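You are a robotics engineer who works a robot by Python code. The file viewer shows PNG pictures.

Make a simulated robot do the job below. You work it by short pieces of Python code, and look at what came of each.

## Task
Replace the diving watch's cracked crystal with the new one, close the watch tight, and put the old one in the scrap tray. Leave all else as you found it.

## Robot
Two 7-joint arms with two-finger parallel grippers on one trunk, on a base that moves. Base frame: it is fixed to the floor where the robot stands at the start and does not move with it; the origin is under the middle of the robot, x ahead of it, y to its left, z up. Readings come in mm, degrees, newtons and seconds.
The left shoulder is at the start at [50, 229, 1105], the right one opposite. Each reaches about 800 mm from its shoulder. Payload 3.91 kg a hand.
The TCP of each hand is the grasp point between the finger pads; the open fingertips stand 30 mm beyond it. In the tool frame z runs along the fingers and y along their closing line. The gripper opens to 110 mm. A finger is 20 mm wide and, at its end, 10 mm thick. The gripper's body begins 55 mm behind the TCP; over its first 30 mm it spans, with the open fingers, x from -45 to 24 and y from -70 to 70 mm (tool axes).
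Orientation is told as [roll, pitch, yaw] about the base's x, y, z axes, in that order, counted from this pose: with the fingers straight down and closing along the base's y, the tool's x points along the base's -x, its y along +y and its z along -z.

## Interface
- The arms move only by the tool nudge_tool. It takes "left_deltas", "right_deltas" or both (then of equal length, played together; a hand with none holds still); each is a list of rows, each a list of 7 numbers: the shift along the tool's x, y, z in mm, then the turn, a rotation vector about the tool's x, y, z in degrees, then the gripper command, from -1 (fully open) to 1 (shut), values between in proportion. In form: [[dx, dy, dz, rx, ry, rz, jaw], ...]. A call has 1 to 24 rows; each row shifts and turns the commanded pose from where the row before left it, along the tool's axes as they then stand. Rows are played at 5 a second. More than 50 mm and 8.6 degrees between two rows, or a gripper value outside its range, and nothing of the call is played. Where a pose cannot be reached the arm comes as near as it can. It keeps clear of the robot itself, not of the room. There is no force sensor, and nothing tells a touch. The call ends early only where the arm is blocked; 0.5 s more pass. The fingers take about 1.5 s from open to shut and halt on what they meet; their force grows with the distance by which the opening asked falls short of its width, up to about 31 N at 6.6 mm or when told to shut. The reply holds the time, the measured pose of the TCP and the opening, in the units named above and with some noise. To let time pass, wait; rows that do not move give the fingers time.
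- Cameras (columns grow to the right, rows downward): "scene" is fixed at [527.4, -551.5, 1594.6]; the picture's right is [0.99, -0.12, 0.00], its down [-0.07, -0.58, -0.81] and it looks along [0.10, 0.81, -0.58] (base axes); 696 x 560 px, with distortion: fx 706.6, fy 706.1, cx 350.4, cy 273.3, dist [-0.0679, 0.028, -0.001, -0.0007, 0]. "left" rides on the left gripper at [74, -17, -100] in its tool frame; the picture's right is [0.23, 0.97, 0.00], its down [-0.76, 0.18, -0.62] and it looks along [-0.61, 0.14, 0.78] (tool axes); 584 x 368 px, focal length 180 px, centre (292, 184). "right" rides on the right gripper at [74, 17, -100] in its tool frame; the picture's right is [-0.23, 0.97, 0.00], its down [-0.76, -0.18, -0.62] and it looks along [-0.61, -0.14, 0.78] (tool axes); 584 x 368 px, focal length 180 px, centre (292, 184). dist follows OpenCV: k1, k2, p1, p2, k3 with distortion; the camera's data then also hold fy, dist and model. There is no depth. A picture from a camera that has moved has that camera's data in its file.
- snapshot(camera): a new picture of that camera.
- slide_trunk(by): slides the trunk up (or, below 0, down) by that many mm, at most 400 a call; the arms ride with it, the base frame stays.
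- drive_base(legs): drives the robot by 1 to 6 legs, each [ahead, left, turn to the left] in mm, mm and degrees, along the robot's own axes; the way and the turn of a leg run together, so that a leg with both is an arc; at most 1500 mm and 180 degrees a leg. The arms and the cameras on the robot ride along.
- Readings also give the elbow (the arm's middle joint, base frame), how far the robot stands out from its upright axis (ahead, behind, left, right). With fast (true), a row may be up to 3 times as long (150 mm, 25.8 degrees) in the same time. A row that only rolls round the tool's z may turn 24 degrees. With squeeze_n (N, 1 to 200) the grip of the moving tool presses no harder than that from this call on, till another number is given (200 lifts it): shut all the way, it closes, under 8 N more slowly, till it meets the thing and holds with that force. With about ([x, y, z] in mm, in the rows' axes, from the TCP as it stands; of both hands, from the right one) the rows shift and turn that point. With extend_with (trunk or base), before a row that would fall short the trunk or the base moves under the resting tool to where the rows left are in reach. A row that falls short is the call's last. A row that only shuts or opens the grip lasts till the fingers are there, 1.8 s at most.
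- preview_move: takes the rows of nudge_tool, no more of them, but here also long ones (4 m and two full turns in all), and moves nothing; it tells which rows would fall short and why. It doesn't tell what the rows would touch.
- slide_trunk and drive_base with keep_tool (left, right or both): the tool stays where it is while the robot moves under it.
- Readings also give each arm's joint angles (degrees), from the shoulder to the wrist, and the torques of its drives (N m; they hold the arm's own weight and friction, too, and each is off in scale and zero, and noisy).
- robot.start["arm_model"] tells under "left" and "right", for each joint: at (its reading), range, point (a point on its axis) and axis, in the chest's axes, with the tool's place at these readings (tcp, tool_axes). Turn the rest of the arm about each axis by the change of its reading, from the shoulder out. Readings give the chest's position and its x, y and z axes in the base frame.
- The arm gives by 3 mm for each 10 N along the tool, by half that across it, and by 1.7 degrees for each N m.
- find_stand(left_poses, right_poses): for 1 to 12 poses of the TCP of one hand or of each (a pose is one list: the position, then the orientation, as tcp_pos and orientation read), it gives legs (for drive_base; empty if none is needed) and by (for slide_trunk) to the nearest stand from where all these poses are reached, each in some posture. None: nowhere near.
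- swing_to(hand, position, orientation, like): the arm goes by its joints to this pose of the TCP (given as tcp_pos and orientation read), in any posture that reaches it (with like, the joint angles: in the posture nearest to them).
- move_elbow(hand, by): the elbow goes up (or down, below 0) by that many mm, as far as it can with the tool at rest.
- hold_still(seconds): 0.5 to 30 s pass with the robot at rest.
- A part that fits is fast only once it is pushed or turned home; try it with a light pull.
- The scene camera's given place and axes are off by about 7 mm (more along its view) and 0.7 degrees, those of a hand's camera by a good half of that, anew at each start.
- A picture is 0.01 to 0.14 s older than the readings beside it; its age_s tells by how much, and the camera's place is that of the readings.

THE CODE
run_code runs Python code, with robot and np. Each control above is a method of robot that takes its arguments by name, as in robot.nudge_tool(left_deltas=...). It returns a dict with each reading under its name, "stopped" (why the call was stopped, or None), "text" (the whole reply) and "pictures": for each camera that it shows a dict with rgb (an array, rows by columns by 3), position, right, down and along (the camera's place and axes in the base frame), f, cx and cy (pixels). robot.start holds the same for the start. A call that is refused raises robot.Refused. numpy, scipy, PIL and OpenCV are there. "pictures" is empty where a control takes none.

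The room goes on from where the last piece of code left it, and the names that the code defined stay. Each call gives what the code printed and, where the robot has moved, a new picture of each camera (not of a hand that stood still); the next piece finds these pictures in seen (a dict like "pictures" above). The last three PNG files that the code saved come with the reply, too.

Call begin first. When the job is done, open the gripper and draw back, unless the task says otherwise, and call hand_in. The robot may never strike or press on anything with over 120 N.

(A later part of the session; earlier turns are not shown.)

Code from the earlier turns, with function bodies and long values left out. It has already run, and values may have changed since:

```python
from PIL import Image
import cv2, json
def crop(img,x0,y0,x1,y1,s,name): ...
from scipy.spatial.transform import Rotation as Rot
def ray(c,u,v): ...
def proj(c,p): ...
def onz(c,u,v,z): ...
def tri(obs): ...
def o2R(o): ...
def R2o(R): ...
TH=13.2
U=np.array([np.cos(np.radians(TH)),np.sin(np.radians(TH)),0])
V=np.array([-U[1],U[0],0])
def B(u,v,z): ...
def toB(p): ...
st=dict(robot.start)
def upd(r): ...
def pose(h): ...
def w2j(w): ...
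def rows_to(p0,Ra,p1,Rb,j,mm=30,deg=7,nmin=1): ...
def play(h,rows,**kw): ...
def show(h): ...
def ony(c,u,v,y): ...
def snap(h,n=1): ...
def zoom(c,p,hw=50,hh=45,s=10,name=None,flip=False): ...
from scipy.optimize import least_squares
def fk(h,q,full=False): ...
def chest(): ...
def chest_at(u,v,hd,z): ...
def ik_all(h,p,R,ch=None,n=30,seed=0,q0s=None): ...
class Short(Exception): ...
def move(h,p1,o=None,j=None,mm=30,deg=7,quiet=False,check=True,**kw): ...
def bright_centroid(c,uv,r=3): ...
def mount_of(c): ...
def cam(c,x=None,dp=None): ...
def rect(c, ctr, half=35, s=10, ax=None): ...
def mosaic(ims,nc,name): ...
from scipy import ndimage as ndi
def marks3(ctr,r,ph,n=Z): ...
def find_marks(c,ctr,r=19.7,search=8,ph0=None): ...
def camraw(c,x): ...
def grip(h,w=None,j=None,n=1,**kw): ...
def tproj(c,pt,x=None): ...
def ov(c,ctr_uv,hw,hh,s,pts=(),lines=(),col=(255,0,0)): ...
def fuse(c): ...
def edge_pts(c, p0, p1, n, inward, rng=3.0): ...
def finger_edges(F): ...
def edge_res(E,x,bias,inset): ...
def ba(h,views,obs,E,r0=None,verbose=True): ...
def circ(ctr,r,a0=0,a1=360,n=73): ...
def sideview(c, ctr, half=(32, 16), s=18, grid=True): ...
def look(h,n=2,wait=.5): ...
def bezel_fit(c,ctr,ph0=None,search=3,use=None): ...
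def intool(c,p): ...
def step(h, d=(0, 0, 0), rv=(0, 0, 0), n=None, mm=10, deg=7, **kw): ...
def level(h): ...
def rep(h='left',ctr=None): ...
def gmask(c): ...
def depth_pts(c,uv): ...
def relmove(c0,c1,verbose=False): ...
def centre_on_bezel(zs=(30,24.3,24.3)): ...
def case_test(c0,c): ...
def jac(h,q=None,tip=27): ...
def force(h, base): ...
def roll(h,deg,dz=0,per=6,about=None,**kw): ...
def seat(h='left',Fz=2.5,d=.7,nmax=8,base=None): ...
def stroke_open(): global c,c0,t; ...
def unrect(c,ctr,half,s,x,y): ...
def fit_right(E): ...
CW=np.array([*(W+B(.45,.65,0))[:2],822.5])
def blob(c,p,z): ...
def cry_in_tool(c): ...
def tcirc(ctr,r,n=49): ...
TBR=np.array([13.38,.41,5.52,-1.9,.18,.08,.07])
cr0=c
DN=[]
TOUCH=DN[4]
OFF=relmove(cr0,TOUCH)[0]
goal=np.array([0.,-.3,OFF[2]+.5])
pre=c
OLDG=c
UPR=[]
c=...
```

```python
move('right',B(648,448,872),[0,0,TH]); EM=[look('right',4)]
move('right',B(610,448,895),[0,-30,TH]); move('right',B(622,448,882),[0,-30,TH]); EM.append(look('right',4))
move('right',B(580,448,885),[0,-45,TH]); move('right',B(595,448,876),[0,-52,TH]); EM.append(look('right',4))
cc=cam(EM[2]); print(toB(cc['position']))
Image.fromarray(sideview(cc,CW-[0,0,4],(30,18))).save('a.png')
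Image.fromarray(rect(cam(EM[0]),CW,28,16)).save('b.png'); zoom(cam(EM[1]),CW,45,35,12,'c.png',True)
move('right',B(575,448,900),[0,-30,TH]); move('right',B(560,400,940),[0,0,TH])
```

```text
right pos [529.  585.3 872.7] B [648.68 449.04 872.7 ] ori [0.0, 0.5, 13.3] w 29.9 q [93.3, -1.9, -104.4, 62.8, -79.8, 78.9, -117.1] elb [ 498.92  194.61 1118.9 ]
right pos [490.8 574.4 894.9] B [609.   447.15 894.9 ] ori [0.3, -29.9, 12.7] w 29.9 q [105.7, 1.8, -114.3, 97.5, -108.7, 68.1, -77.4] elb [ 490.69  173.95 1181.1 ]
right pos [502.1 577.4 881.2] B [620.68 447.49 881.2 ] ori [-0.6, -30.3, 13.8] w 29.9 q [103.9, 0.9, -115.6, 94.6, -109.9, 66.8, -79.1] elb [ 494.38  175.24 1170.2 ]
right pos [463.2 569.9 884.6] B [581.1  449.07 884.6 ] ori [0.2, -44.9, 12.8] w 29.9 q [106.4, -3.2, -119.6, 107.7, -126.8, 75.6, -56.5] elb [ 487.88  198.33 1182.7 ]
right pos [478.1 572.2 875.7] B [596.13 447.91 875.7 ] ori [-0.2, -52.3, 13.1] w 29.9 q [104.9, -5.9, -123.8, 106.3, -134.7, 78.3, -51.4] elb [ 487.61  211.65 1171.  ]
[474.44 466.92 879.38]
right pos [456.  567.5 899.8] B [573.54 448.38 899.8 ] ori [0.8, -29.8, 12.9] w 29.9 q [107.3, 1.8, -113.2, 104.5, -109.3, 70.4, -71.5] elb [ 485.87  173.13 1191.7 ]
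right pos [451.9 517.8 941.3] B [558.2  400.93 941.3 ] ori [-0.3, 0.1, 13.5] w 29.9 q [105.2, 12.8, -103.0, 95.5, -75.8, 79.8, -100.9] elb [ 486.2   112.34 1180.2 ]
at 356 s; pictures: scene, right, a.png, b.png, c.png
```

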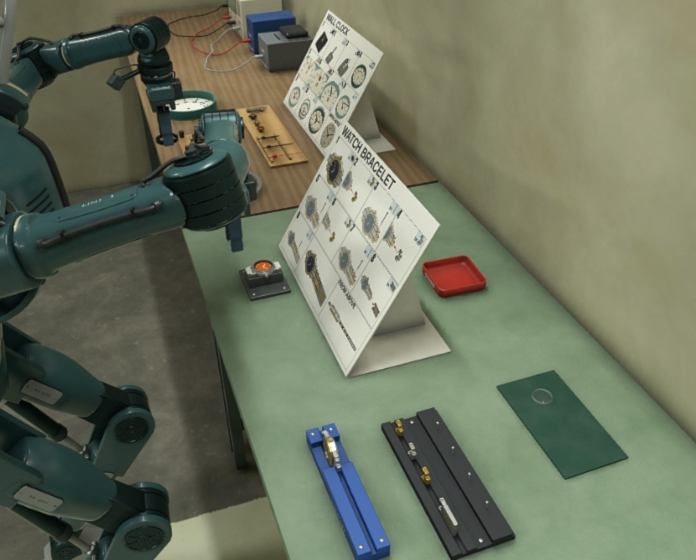

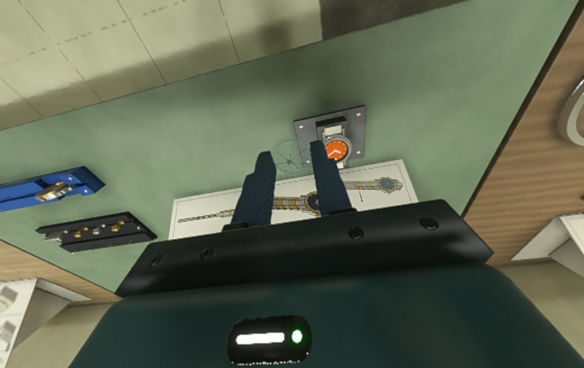

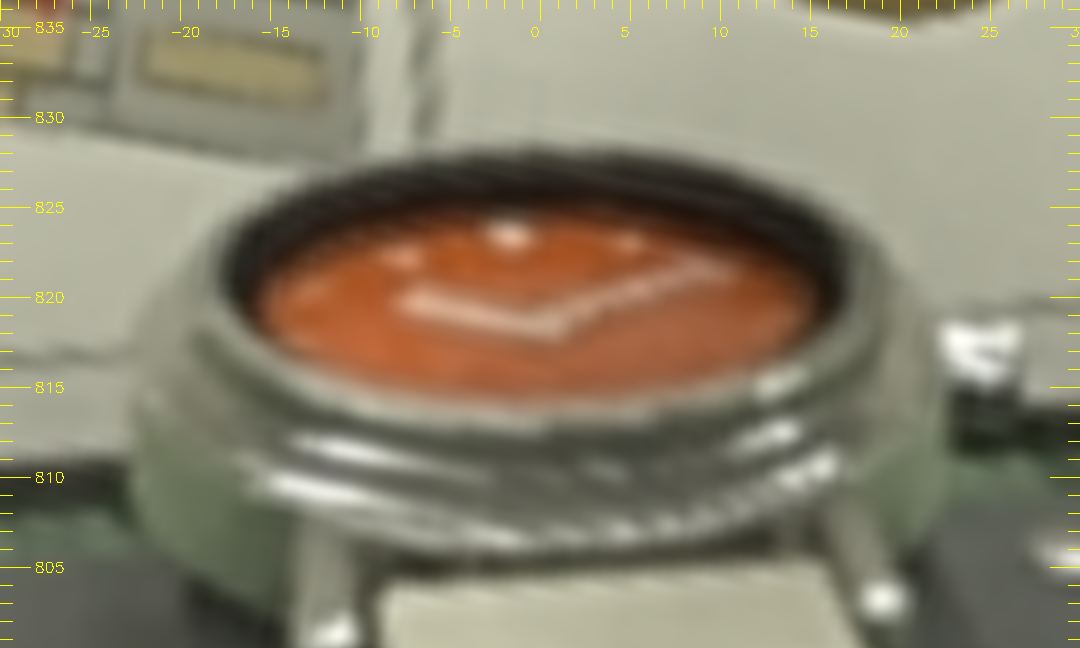

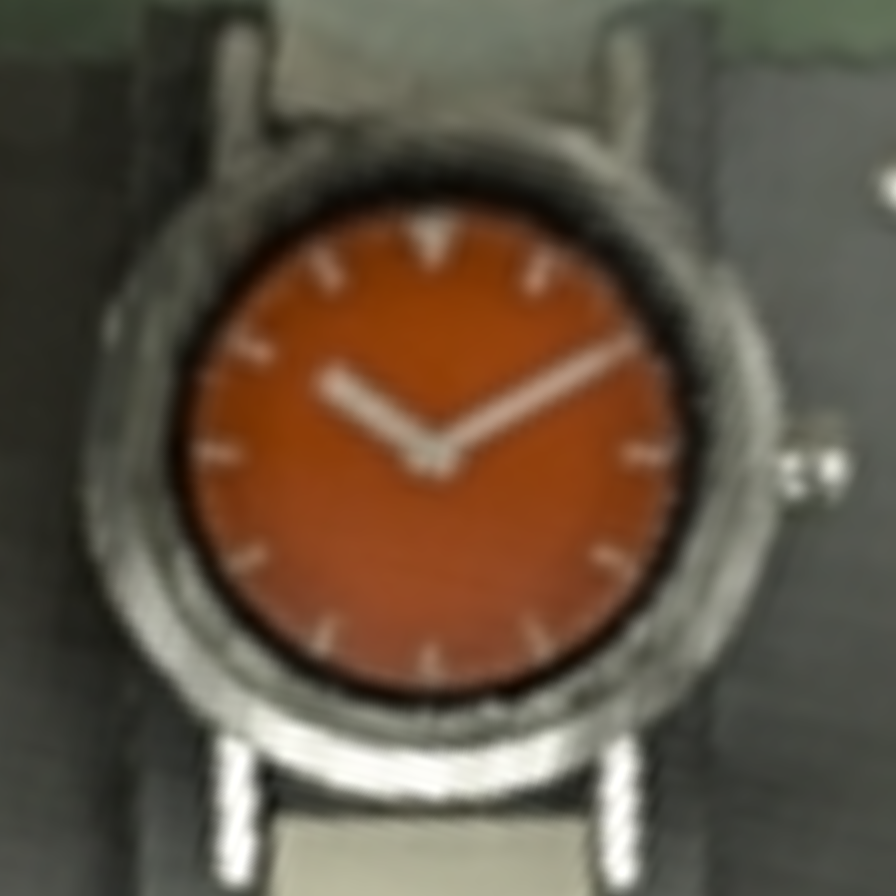

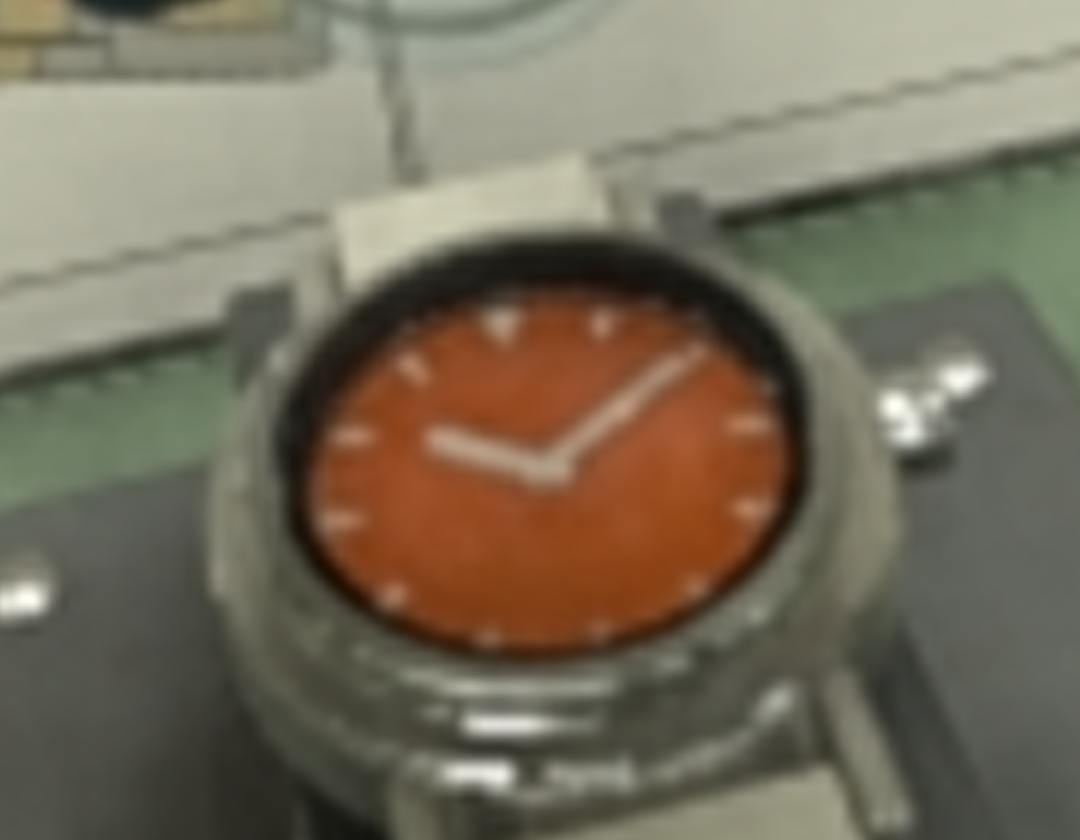

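```python
def base():
    x,y,hd=st['robot x, y, heading']; b=toB([x,y,0]); return np.array([b[0],b[1],hd-TH])
def rframe(x,y,z):
    X,Y,hd=st['robot x, y, heading']; return np.array([X,Y,0])+Rot.from_euler('z',hd,degrees=True).apply([x,y,z])
move('right',B(530,220,980),[0,0,TH]); move('right',rframe(360,-360,1000),[0,0,TH-20])
print(base())
r=upd(robot.drive_base(legs=[[0,-440,0]])); print(base())
r=upd(robot.drive_base(legs=[[0,0,35]])); print(base()); show('right'); show('left')
```

```text
right pos [467.3 333.3 978.7] B [531.06 217.79 978.7 ] ori [-0.1, 0.0, 13.1] w 29.9 q [113.3, 47.3, -105.2, 117.6, -75.3, 85.0, -112.5] elb [ 397.33  -50.67 1188.3 ]
right pos [ 477.4  153.  1000. ] B [ 499.72   39.94 1000.  ] ori [0.0, -0.3, -6.9] w 29.9 q [119.5, 78.6, -105.5, 118.6, -78.7, 99.0, -120.1] elb [ 260.54 -135.06 1142.7 ]
[141.1  398.82   0.  ]
[140.33 -38.87  -0.5 ]
[138.23 -42.59  34.4 ]
right pos [647.8  20.7 999.4] B [ 635.41 -127.77  999.4 ] ori [-0.1, -0.1, 27.8] w 29.9 q [119.4, 78.4, -105.6, 118.5, -78.7, 99.0, -119.9] elb [ 538.93 -407.33 1138.6 ]
left pos [113.9 503.6 998.1] B [225.89 464.29 998.1 ] ori [0.3, -0.4, 47.8] w 46.2 q [87.1, 80.5, -70.0, 118.8, 97.5, -105.1, 39.3] elb [ -64.52  468.51 1112.8 ]
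at 366 s; pictures: scene, right, left
```

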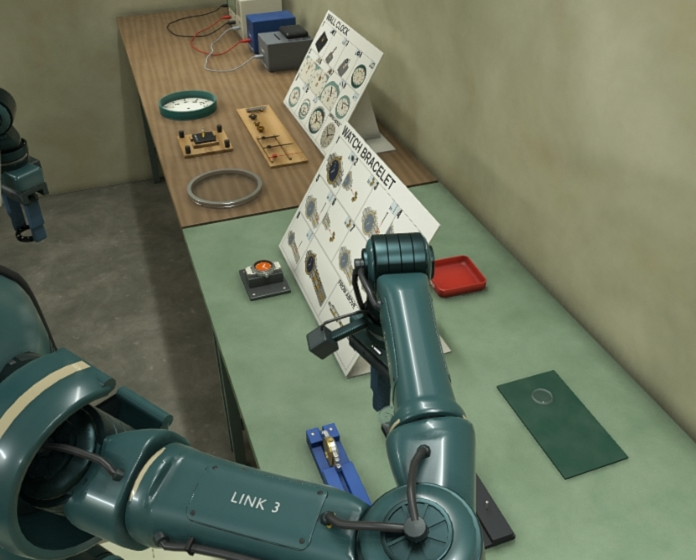

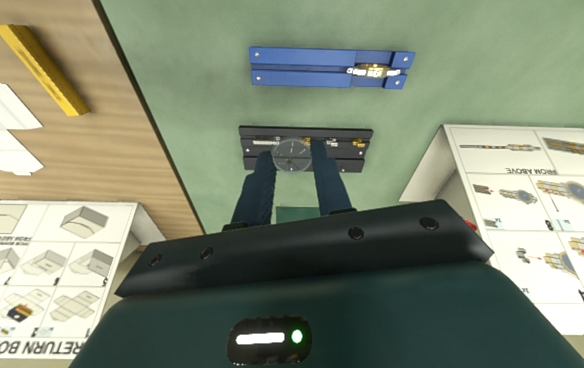

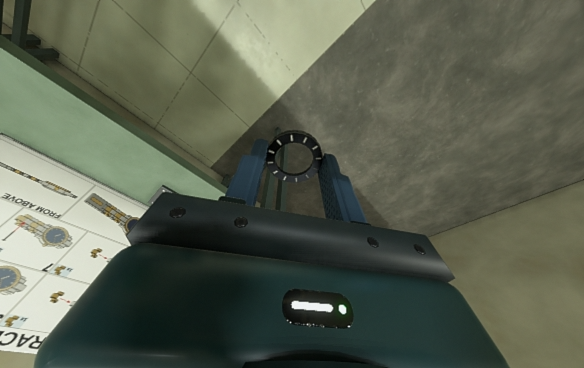

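```python
r=upd(robot.drive_base(legs=[[140,0,0]])); print(base(),st['stands out'])
YM=TH+25
move('right',B(860,-70,950),[0,0,YM]); MV=[look('right',3)]
move('right',B(950,-60,890),[0,0,YM]); MV.append(look('right',3))
crop(MV[0]['rgb'],0,0,584,260,2.4,'a.png'); crop(MV[1]['rgb'],0,0,584,260,2.4,'b.png')
```

```text
[254.22  40.73  34.3 ] [410.0, 295.0, 596.0, 593.0]
right pos [853.6 129.4 952.5] B [860.6  -68.94 952.5 ] ori [-0.1, 0.2, 38.3] w 29.9 q [110.1, 73.5, -108.0, 95.3, -84.2, 91.1, -149.8] elb [ 674.14 -302.02 1135.2 ]
right pos [937.5 156.7 889. ] B [948.51 -61.52 889.  ] ori [0.1, -0.1, 38.3] w 29.9 q [100.6, 60.2, -112.0, 68.4, -80.2, 80.0, -164.3] elb [ 712.22 -238.64 1126.  ]
at 371 s; pictures: scene, right, left, a.png, b.png
```

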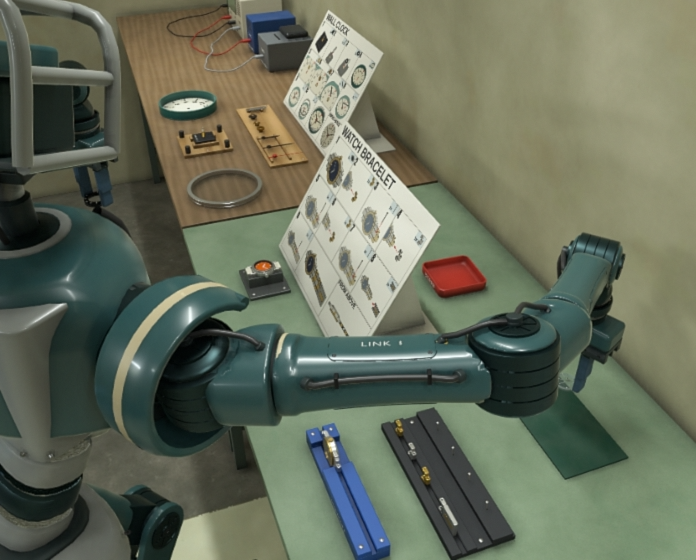

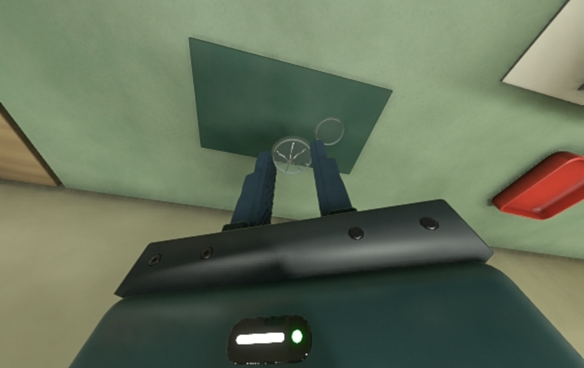

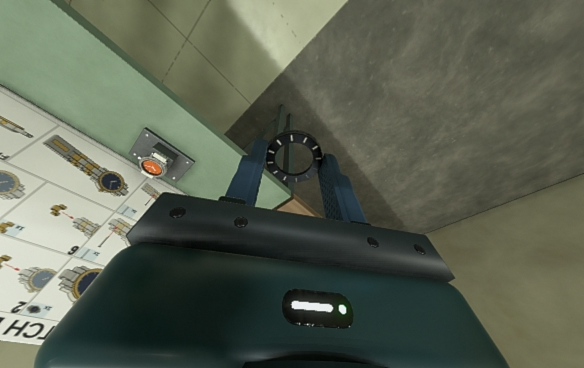

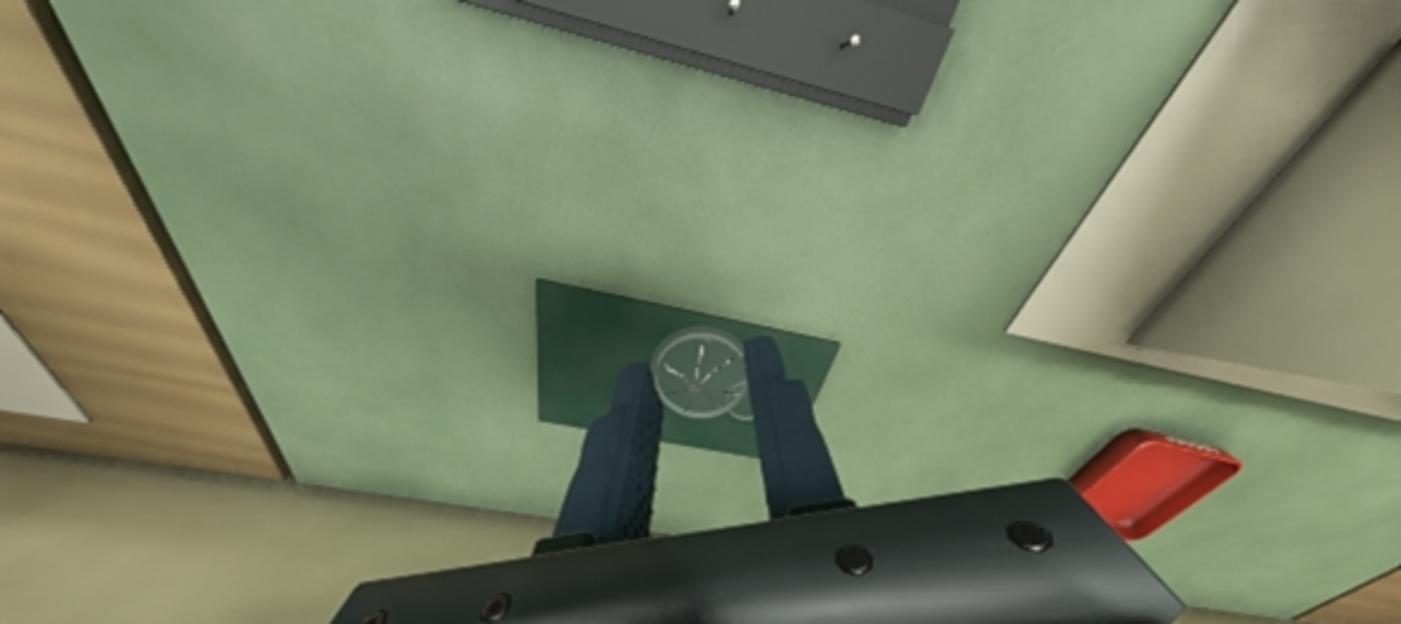

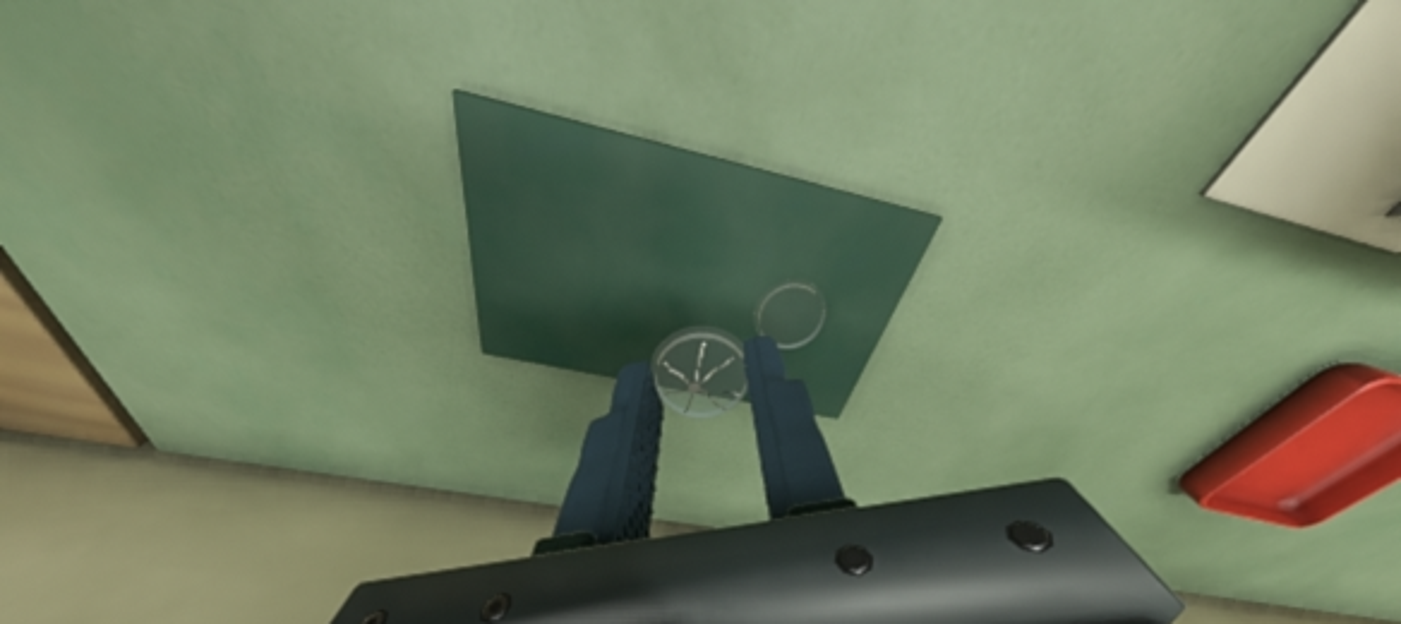

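```python
a,b=cam(MV[0]),cam(MV[1]); k=2.4; f=lambda x,y:(x/k-.3,y/k-.3)
for n,p,q in (('mat near right',(537,279),(453,90)),('mat near left',(840,343),(942,217)),('mat far right',(539,420),(482,352)),('foot',(1005,332),(1202,193))):
    X,e=tri([(a,*f(*p)),(b,*f(*q))]); print(n,toB(X),e)
print('new',toB(onz(b,*f(790,315),791)))
move('right',B(945,-85,850),[0,0,TH]); MV.append(look('right',4))
c=MV[-1]; NC=onz(b,*f(790,315),791)
mosaic([rect(cam(x),NC,28,10) for x in MV[1:]],2,'a.png')
crop(MV[0]['rgb'],440,170,530,230,10,'b.png')
Image.fromarray(ov(c,tproj(c,[0,0,30]),30,26,16,lines=[tproj(c,tcirc([0,0,27],15.2)),tproj(c,tcirc([0,0,33.5],15.2))])[::-1,::-1].copy()).save('c.png')
```

```text
mat near right [ 893.92 -164.45  785.36] [array([-0.1,  0. ]), array([ 0.2, -0.1])]
mat near left [895.82  31.25 784.13] [array([0., 0.]), array([-0.1, -0. ])]
mat far right [1000.25 -165.67  786.44] [array([ 0., -0.]), array([-0.1,  0. ])]
foot [866.38 132.75 782.77] [array([-0.3, -0.4]), array([0.6, 0.6])]
new [947.52 -19.31 791.  ]
right pos [940.1 134.2 849.2] B [945.91 -84.02 849.2 ] ori [0.2, 0.1, 13.3] w 29.9 q [96.2, 62.8, -112.8, 68.8, -80.6, 75.0, -141.5] elb [ 709.83 -250.61 1113.6 ]
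at 372 s; pictures: scene, right, a.png, b.png, c.png
```

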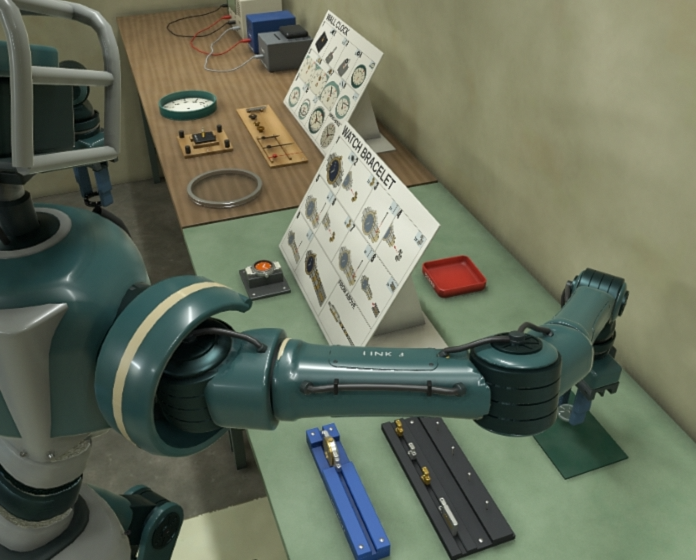

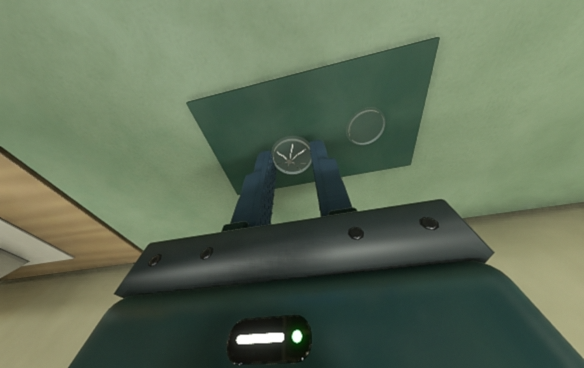

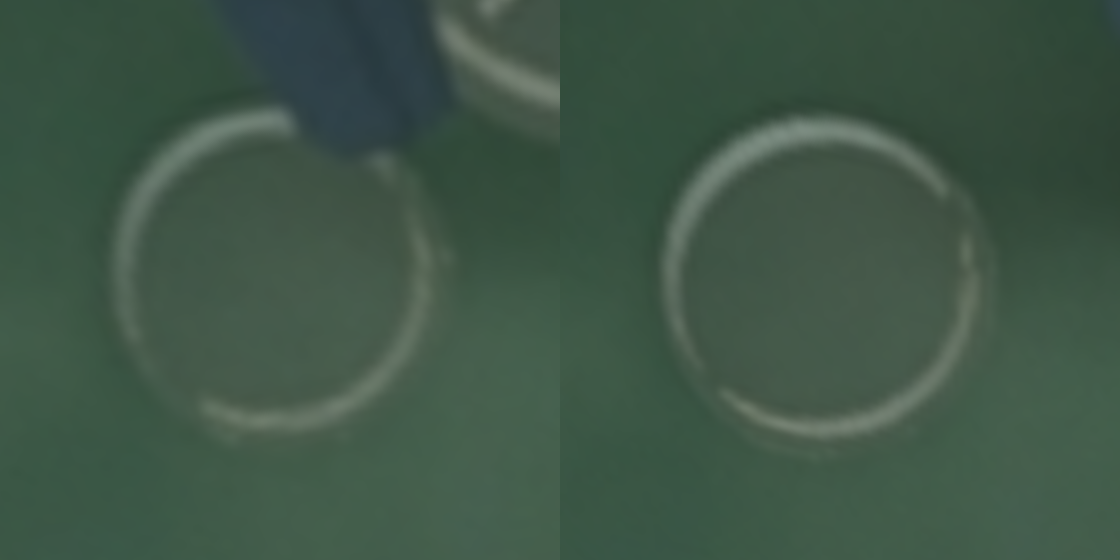

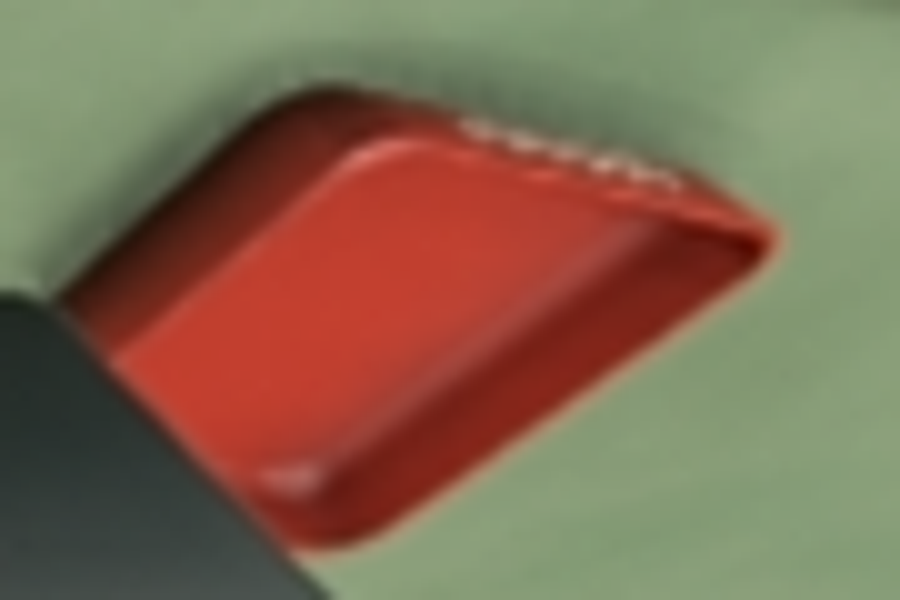

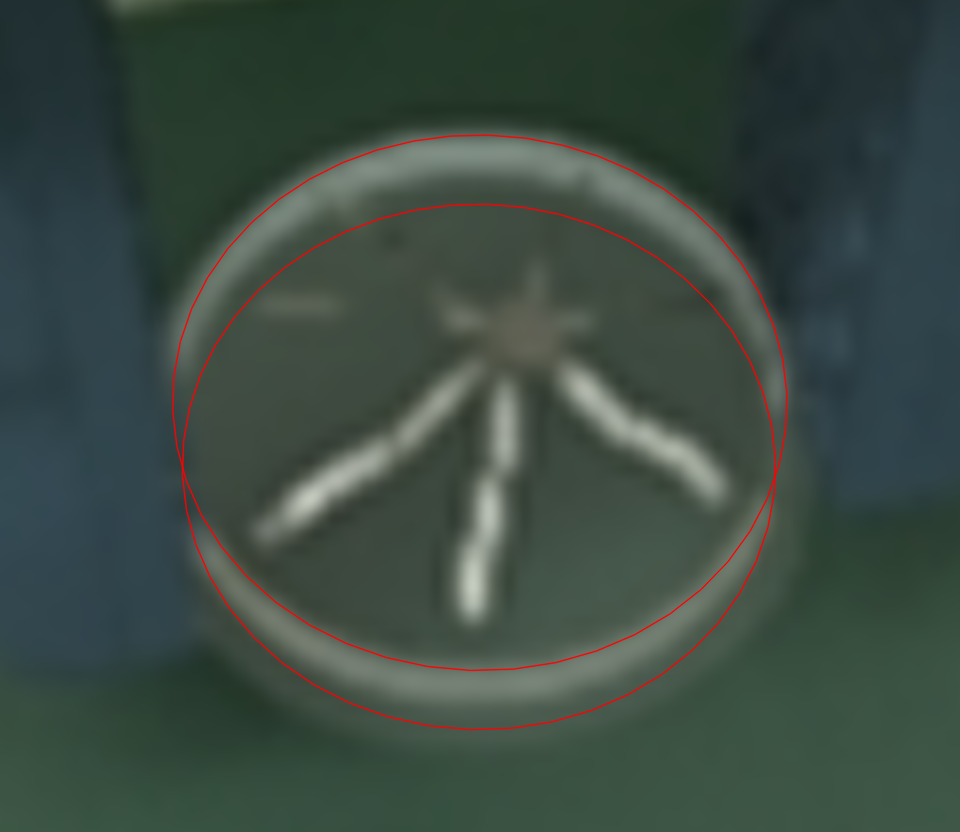

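```python
OLDHAND=MV[-1]
move('right',B(945,-85,824),[0,0,TH],mm=10); upd(robot.hold_still(seconds=.5)); TBM=np.array(st['right_joint torques']); upd(robot.hold_still(seconds=.5)); TBM=(TBM+np.array(st['right_joint torques']))/2
MD=[]
for i in range(14):
    step('right',[0,0,-.8]); c=look('right',2); MD.append(c); F=force('right',TBM); print(toB(c['tp']),F,c['w'],st['right_orientation'])
    if F[2]>1.6: break
```

```text
right pos [942.1 133.  822.8] B [947.58 -85.64 822.8 ] ori [-0.2, 0.3, 13.3] w 29.9 q [92.8, 61.4, -112.9, 66.6, -80.3, 72.3, -142.2] elb [ 712.55 -244.68 1103.6 ]
[947.31 -84.85 823.2 ] [0.02 0.09 0.23] 29.9 [-0.3, 0.3, 13.3]
[947.46 -85.11 822.36] [ 0.16 -0.02 -0.05] 29.9 [-0.3, 0.3, 13.3]
[947.24 -84.62 821.73] [-0.03  0.13  0.25] 29.9 [-0.3, 0.3, 13.3]
[946.04 -86.08 820.1 ] [0.05 0.09 0.03] 29.9 [-0.3, 0.3, 13.3]
[946.01 -86.02 820.1 ] [0.   0.04 0.31] 29.9 [-0.3, 0.3, 13.3]
[946.   -85.15 819.44] [0.07 0.11 0.01] 29.9 [-0.3, 0.3, 13.3]
[945.22 -86.61 817.72] [0.03 0.14 0.24] 29.9 [-0.3, 0.3, 13.3]
[946.31 -87.02 817.67] [-0.03  0.16 -0.13] 29.9 [-0.3, 0.3, 13.3]
[945.41 -85.76 816.3 ] [ 0.01 -0.04  0.25] 29.9 [-0.3, 0.3, 13.3]
[945.79 -85.52 816.73] [-0.55 -1.01  2.14] 29.9 [-0.3, 0.3, 13.3]
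at 385 s; pictures: scene, right
```

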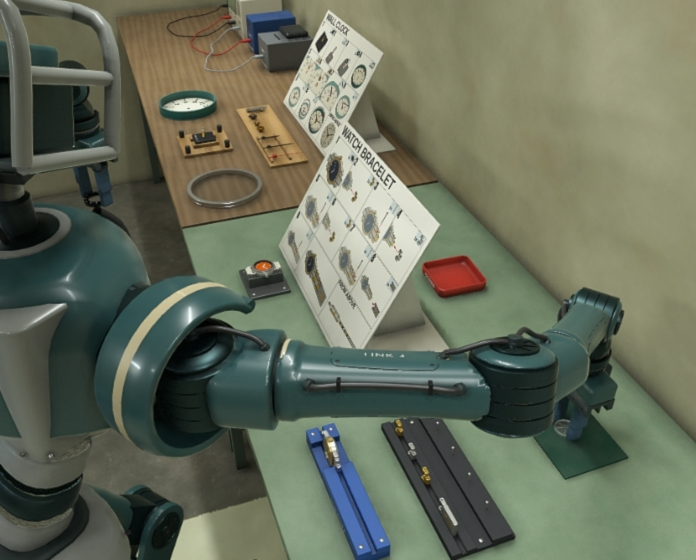

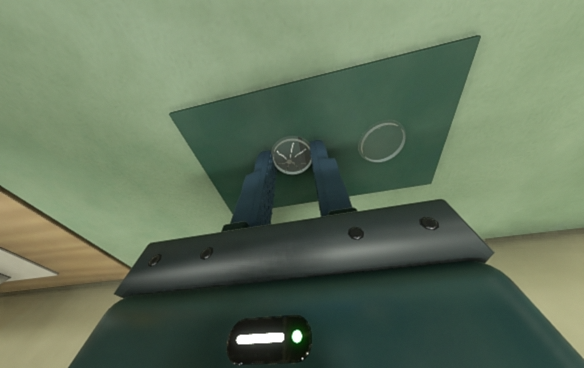

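```python
MC=MD[-1]; MC['tp'][2]=816.5
step('right',[0,0,.4]); grip('right',40); OLDREL=look('right',4)
step('right',[0,0,12],mm=3)
ZM=783.
def mat_edges(c,corn,dp=None):
    cc=cam(c,None,dp); m=cv2.erode(gmask(c),np.ones((7,7),np.uint8)); out=[]; ins=proj(cc,np.mean(corn,0))
    for i in range(4):
        a,b=corn[i],corn[(i+1)%4]; pts=edge_pts(c,proj(cc,a+(b-a)*.06),proj(cc,b+(a-b)*.06),30,ins,rng=4)
        ok=np.isfinite(pts).all(1); pts=pts[ok]; pi=pts.round().astype(int); ok=(pi[:,1]>3)&(pi[:,1]<364)&(pi[:,0]>3)&(pi[:,0]<580); pts,pi=pts[ok],pi[ok]
        ok=m[pi[:,1],pi[:,0]]>0; out.append(pts[ok])
    return out
def mat_res(cc,corn,E):
    r=[]
    for i in range(4):
        A,Bb=proj(cc,corn[i]),proj(cc,corn[(i+1)%4]); d=(Bb-A)/np.linalg.norm(Bb-A); r.append((E[i]-A)@np.array([-d[1],d[0]]))
    return np.concatenate(r)
cc=cam(MC); corn=np.array([onz(cc,*p,ZM) for p in ((169,113),(480,35),(432,183),(232,215))]); corn[3]=corn[0]+corn[2]-corn[1]
for it in range(2):
    E=mat_edges(MC,corn); s=least_squares(lambda y:mat_res(cc,np.c_[y.reshape(4,2),np.full(4,ZM)],E),corn[:,:2].ravel(),loss='cauchy',f_scale=.2); corn=np.c_[s.x.reshape(4,2),np.full(4,ZM)]
print([toB(p) for p in corn],np.median(abs(s.fun)))
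def mat_loc(c):
    dp=np.zeros(6)
    for it in range(2):
        E=mat_edges(c,corn,dp); dp=least_squares(lambda y:np.r_[mat_res(cam(c,None,y),corn,E)/.2,y[:3]/1.5,y[3:]/.2],dp,loss='cauchy').x
    d=dict(c); d['tp']=c['tp']+dp[:3]; d['tR']=Rot.from_rotvec(dp[3:],degrees=True).as_matrix()@c['tR']; return d
for x in MD[-5:]+[OLDREL]: print(toB(mat_loc(x)['tp']),toB(x['tp']))
def ring_fit(c,ctr,z,r=15.1):
    # bright frosted band of a crystal, mid height z
    cc=cam(c); g=c['img'].mean(2); ctr=np.array([ctr[0],ctr[1],z]); d=ctr-cc['position']; a0=np.degrees(np.arctan2(d@V,d@U))
    for it in range(3):
        Pn=[]
        for a in np.radians(a0+np.r_[-55:56:10,125:236:10]):
            e=np.cos(a)*U+np.sin(a)*V; rr=np.arange(r-2.6,r+2.6,.1); uv=proj(cc,ctr+rr[:,None]*e); I=ndi.map_coordinates(g,[uv[:,1],uv[:,0]],order=3,prefilter=False)
            w=np.clip(I-I.min()-.6*(I.max()-I.min()),0,None); Pn.append(ctr+e*(w@rr)/w.sum())
        Pn=np.array(Pn); s=least_squares(lambda y:np.hypot(*(Pn[:,:2]-y[:2]).T)-y[2],[*ctr[:2],r],loss='cauchy',f_scale=.2); ctr=np.array([*s.x[:2],z])
    return ctr,s.x[2],np.median(abs(s.fun))
ZB=788.
for x in (OLDHAND,MC,OLDG): 
    p=x['tp']+x['tR']@[0,0,28.5]; q,r_,e=ring_fit(x,p,p[2]); print('old in tool',intool(x,q),r_,e)
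x=mat_loc(OLDREL); OC,r_,e=ring_fit(x,x['tp'],ZB); print('old on mat',toB(OC),r_,e)
NC,r_,e=ring_fit(x,NC,ZB); NC,r_,e=ring_fit(x,NC,ZB); print('new',toB(NC),r_,e)
move('right',[NC[0],NC[1],829],[0,0,TH],mm=15); c=mat_loc(look('right',4)); NC,r_,e=ring_fit(c,NC,ZB); print('new',toB(NC),r_,e,intool(c,NC))
Image.fromarray(ov(c,proj(cam(c),NC),36,30,14,lines=[proj(cam(c),circ(NC,15.1))])[::-1,::-1].copy()).save('a.png')
```

```text
code20:13: RuntimeWarning: invalid value encountered in divide
  G=np.clip(-np.gradient(I),0,None); G=np.clip(G-.3*G.max(),0,None); out.append(p+nr*(G@s)/G.sum())
[array([ 893.62, -164.41,  783.  ]), array([895.57,  33.85, 783.  ]), array([1003.64,   31.99,  783.  ]), array([1002.5, -165.1,  783. ])] 0.02900282088392149
[945.72 -85.52 819.23] [946.   -85.15 819.44]
[945.34 -86.37 818.2 ] [945.22 -86.61 817.72]
[945.58 -86.14 817.7 ] [946.31 -87.02 817.67]
[945.59 -86.06 816.71] [945.41 -85.76 816.3 ]
[945.79 -85.52 816.5 ] [945.79 -85.52 816.5 ]
[946.27 -85.49 816.56] [946.43 -85.69 817.24]
old in tool [ 0.1   0.21 28.5 ] 15.108537986712523 0.0355725048203821
old in tool [ 0.08  0.23 28.5 ] 15.144336883804513 0.039075150170742035
old in tool [ 0.01  0.3  28.5 ] 15.237262085126455 0.04835155903186816
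old on mat [945.56 -85.07 788.  ] 15.174838395562663 0.03509664662232037
new [949.01 -16.47 788.  ] 15.065704818695611 0.027328224914866084
right pos [929.2 202.1 828.6] B [950.8  -15.42 828.6 ] ori [-0.1, 0.1, 13.0] w 40.0 q [91.6, 52.1, -111.5, 62.6, -79.6, 72.6, -136.7] elb [ 724.48 -197.35 1105.3 ]
new [948.99 -16.01 788.  ] 15.130326707849452 0.027564140429804596 [ 0.76  0.33 40.34]
at 389 s; pictures: scene, right, a.png
```

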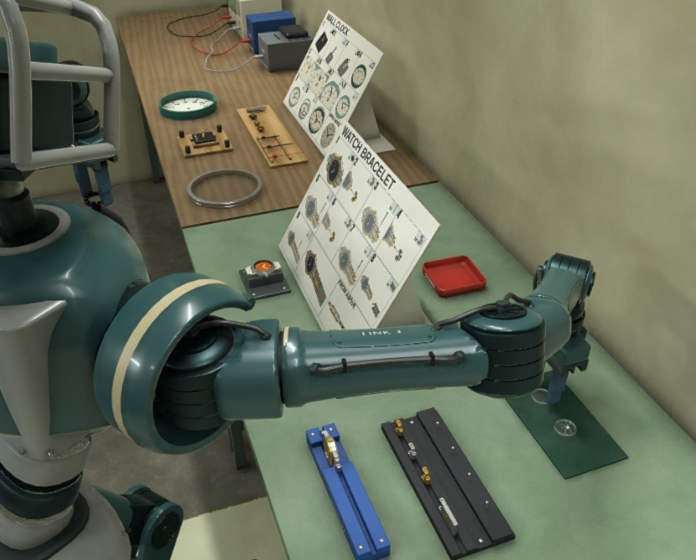

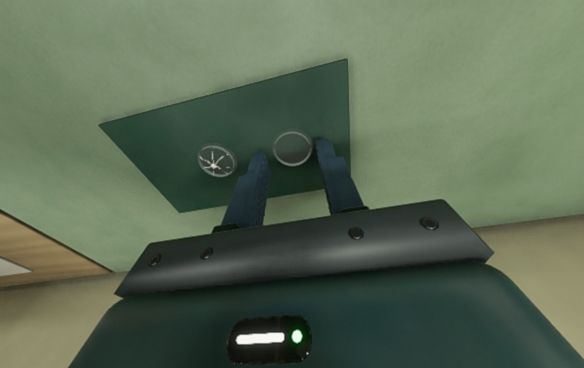

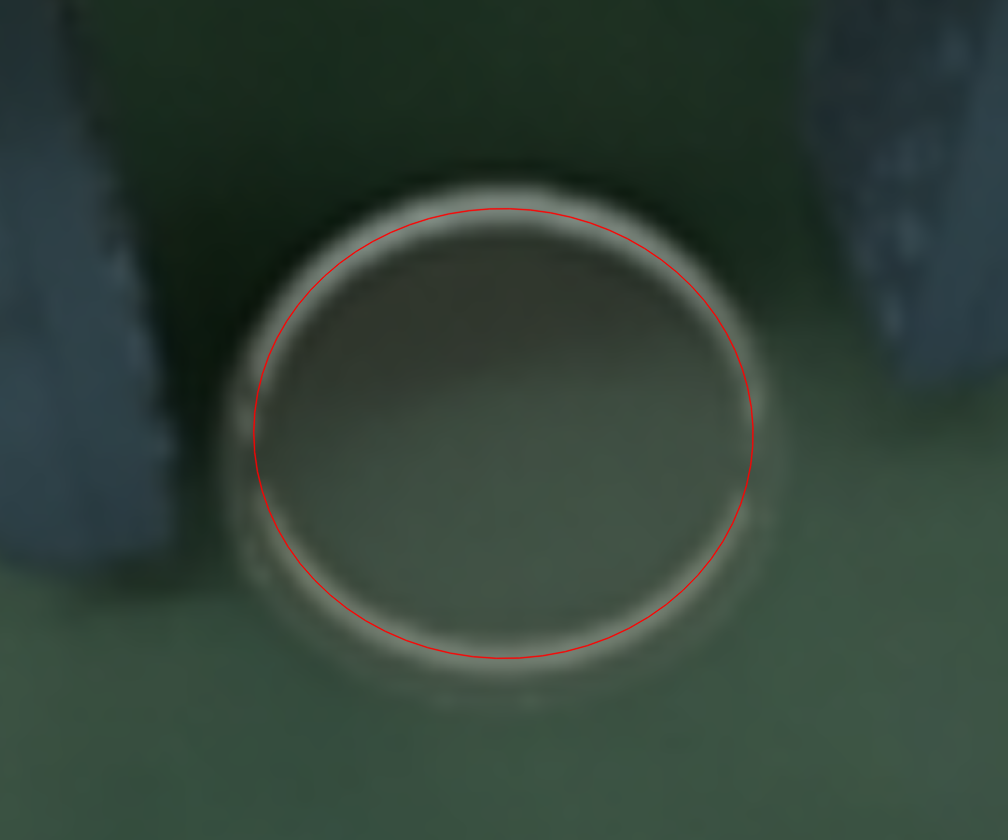

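```python
import warnings; warnings.filterwarnings('ignore')
goal=np.array([NC[0],NC[1],816.5])
step('right',goal+[0,0,3]-c['tp'],n=4)
for i in range(10):
    c=mat_loc(look('right',3)); q,r_,e=ring_fit(c,NC,ZB); t=intool(c,q); print(t,round(r_,2),c['tp'][2].round(2),st['right_orientation'],force('right',TBM))
    if abs(t[0])<.5 and abs(t[1]-.2)<.7 and abs(t[2]-28.5)<.35: break
    step('right',c['tR']@(t-[0,.2,28.5])*[.6,.6,.75])
grip('right',j=1,squeeze_n=10); c=mat_loc(look('right',4)); NEWG=c; q,r_,e=ring_fit(c,NC,ZB); T_NEW=intool(c,q); print('w',c['w'],T_NEW,r_,e)
step('right',[0,0,15],mm=2.5); c=look('right',4); NEWH=c; p=c['tp']+c['tR']@T_NEW; q,r_,e=ring_fit(c,p,p[2]); print('w',c['w'],intool(c,q),r_,e)
mosaic([ov(x,tproj(x,[0,0,30]),28,26,11)[::-1,::-1] for x in (OLDHAND,c)],2,'a.png')
```

```text
[ 0.51  1.34 31.46] 15.12 819.47 [-0.1, 0.0, 13.0] [-0.03  0.33 -2.04]
[-0.05  0.84 30.08] 15.13 818.08 [-0.1, 0.1, 13.0] [ 0.05  0.18 -2.17]
[ 0.22 -0.22 28.08] 15.12 816.08 [-0.1, 0.1, 13.0] [-0.11  0.44 -2.24]
[ 0.29 -0.07 28.15] 15.12 816.15 [-0.1, 0.0, 13.0] [ 0.02  0.37 -2.06]
[-0.97  0.6  29.34] 15.12 817.33 [-0.1, 0.0, 13.0] [-0.08  0.12 -1.46]
[-0.04  0.84 29.18] 15.12 817.18 [-0.1, 0.1, 13.0] [-0.08  0.25 -2.03]
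[ 0.28 -0.19 28.07] 15.12 816.07 [-0.1, 0.1, 13.0] [-0.09  0.38 -2.18]
[ 0.23 -0.08 28.34] 15.13 816.34 [-0.1, 0.0, 13.0] [-0.02  0.38 -2.18]
w 29.8 [ 0.2   0.22 28.31] 15.108527890464513 0.03406886710465429
w 29.8 [ 0.22  0.21 28.31] 15.089447211674694 0.04517238949716518
at 401 s; pictures: scene, right, a.png
```

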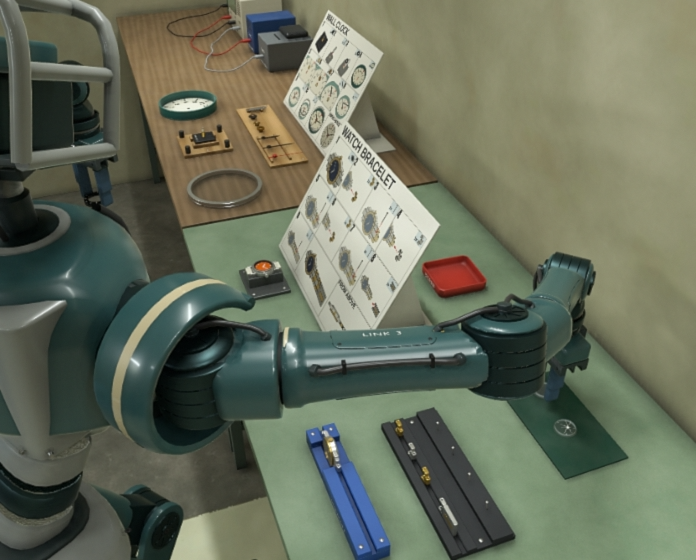

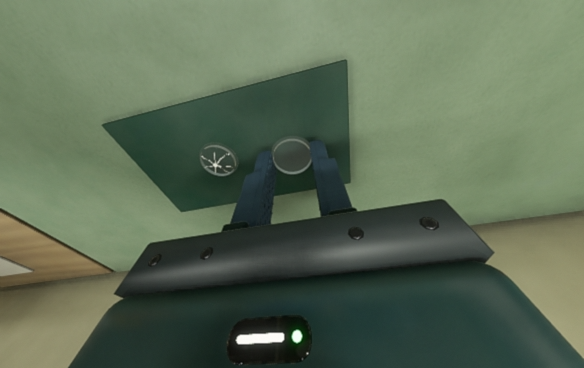

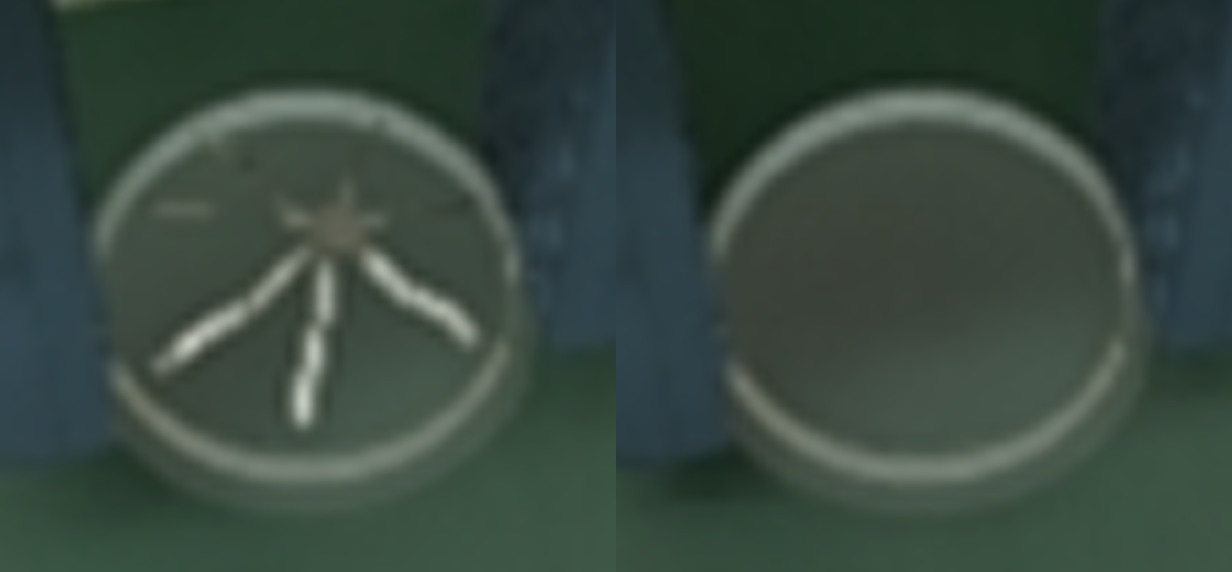

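```python
move('right',B(950,0,900),[0,0,TH]); TV=[look('right',3)]
move('right',B(950,0,980),[0,0,TH]); TV.append(look('right',3))
crop(TV[0]['rgb'],380,0,584,230,5,'a.png'); crop(TV[1]['rgb'],380,0,584,230,5,'b.png')
move('right',B(850,-60,1000),[0,0,TH]); move('right',rframe(370,-360,1000),[0,0,TH+15])
```

```text
right pos [926.5 217.8 899.3] B [951.76   0.48 899.3 ] ori [-0.2, -0.1, 13.2] w 29.8 q [100.9, 51.0, -112.7, 63.6, -77.7, 80.6, -135.2] elb [ 724.72 -191.04 1135.9 ]
right pos [923.5 218.  981.4] B [948.88   1.36 981.4 ] ori [-0.2, -0.1, 13.2] w 29.8 q [108.6, 50.8, -109.9, 62.9, -77.5, 90.7, -135.3] elb [ 720.08 -195.08 1162.9 ]
right pos [ 842.4  136.1 1000.4] B [ 851.22  -59.86 1000.4 ] ori [0.3, -0.1, 13.1] w 29.8 q [118.8, 72.1, -110.0, 96.1, -80.6, 96.3, -122.5] elb [ 672.   -299.77 1152.2 ]
right pos [752.4 126.5 999.9] B [761.41 -48.65 999.9 ] ori [0.0, 0.0, 28.5] w 29.8 q [120.1, 78.2, -106.7, 116.8, -78.8, 98.9, -122.2] elb [ 653.86 -326.74 1141.8 ]
at 406 s; pictures: scene, right, a.png, b.png
```

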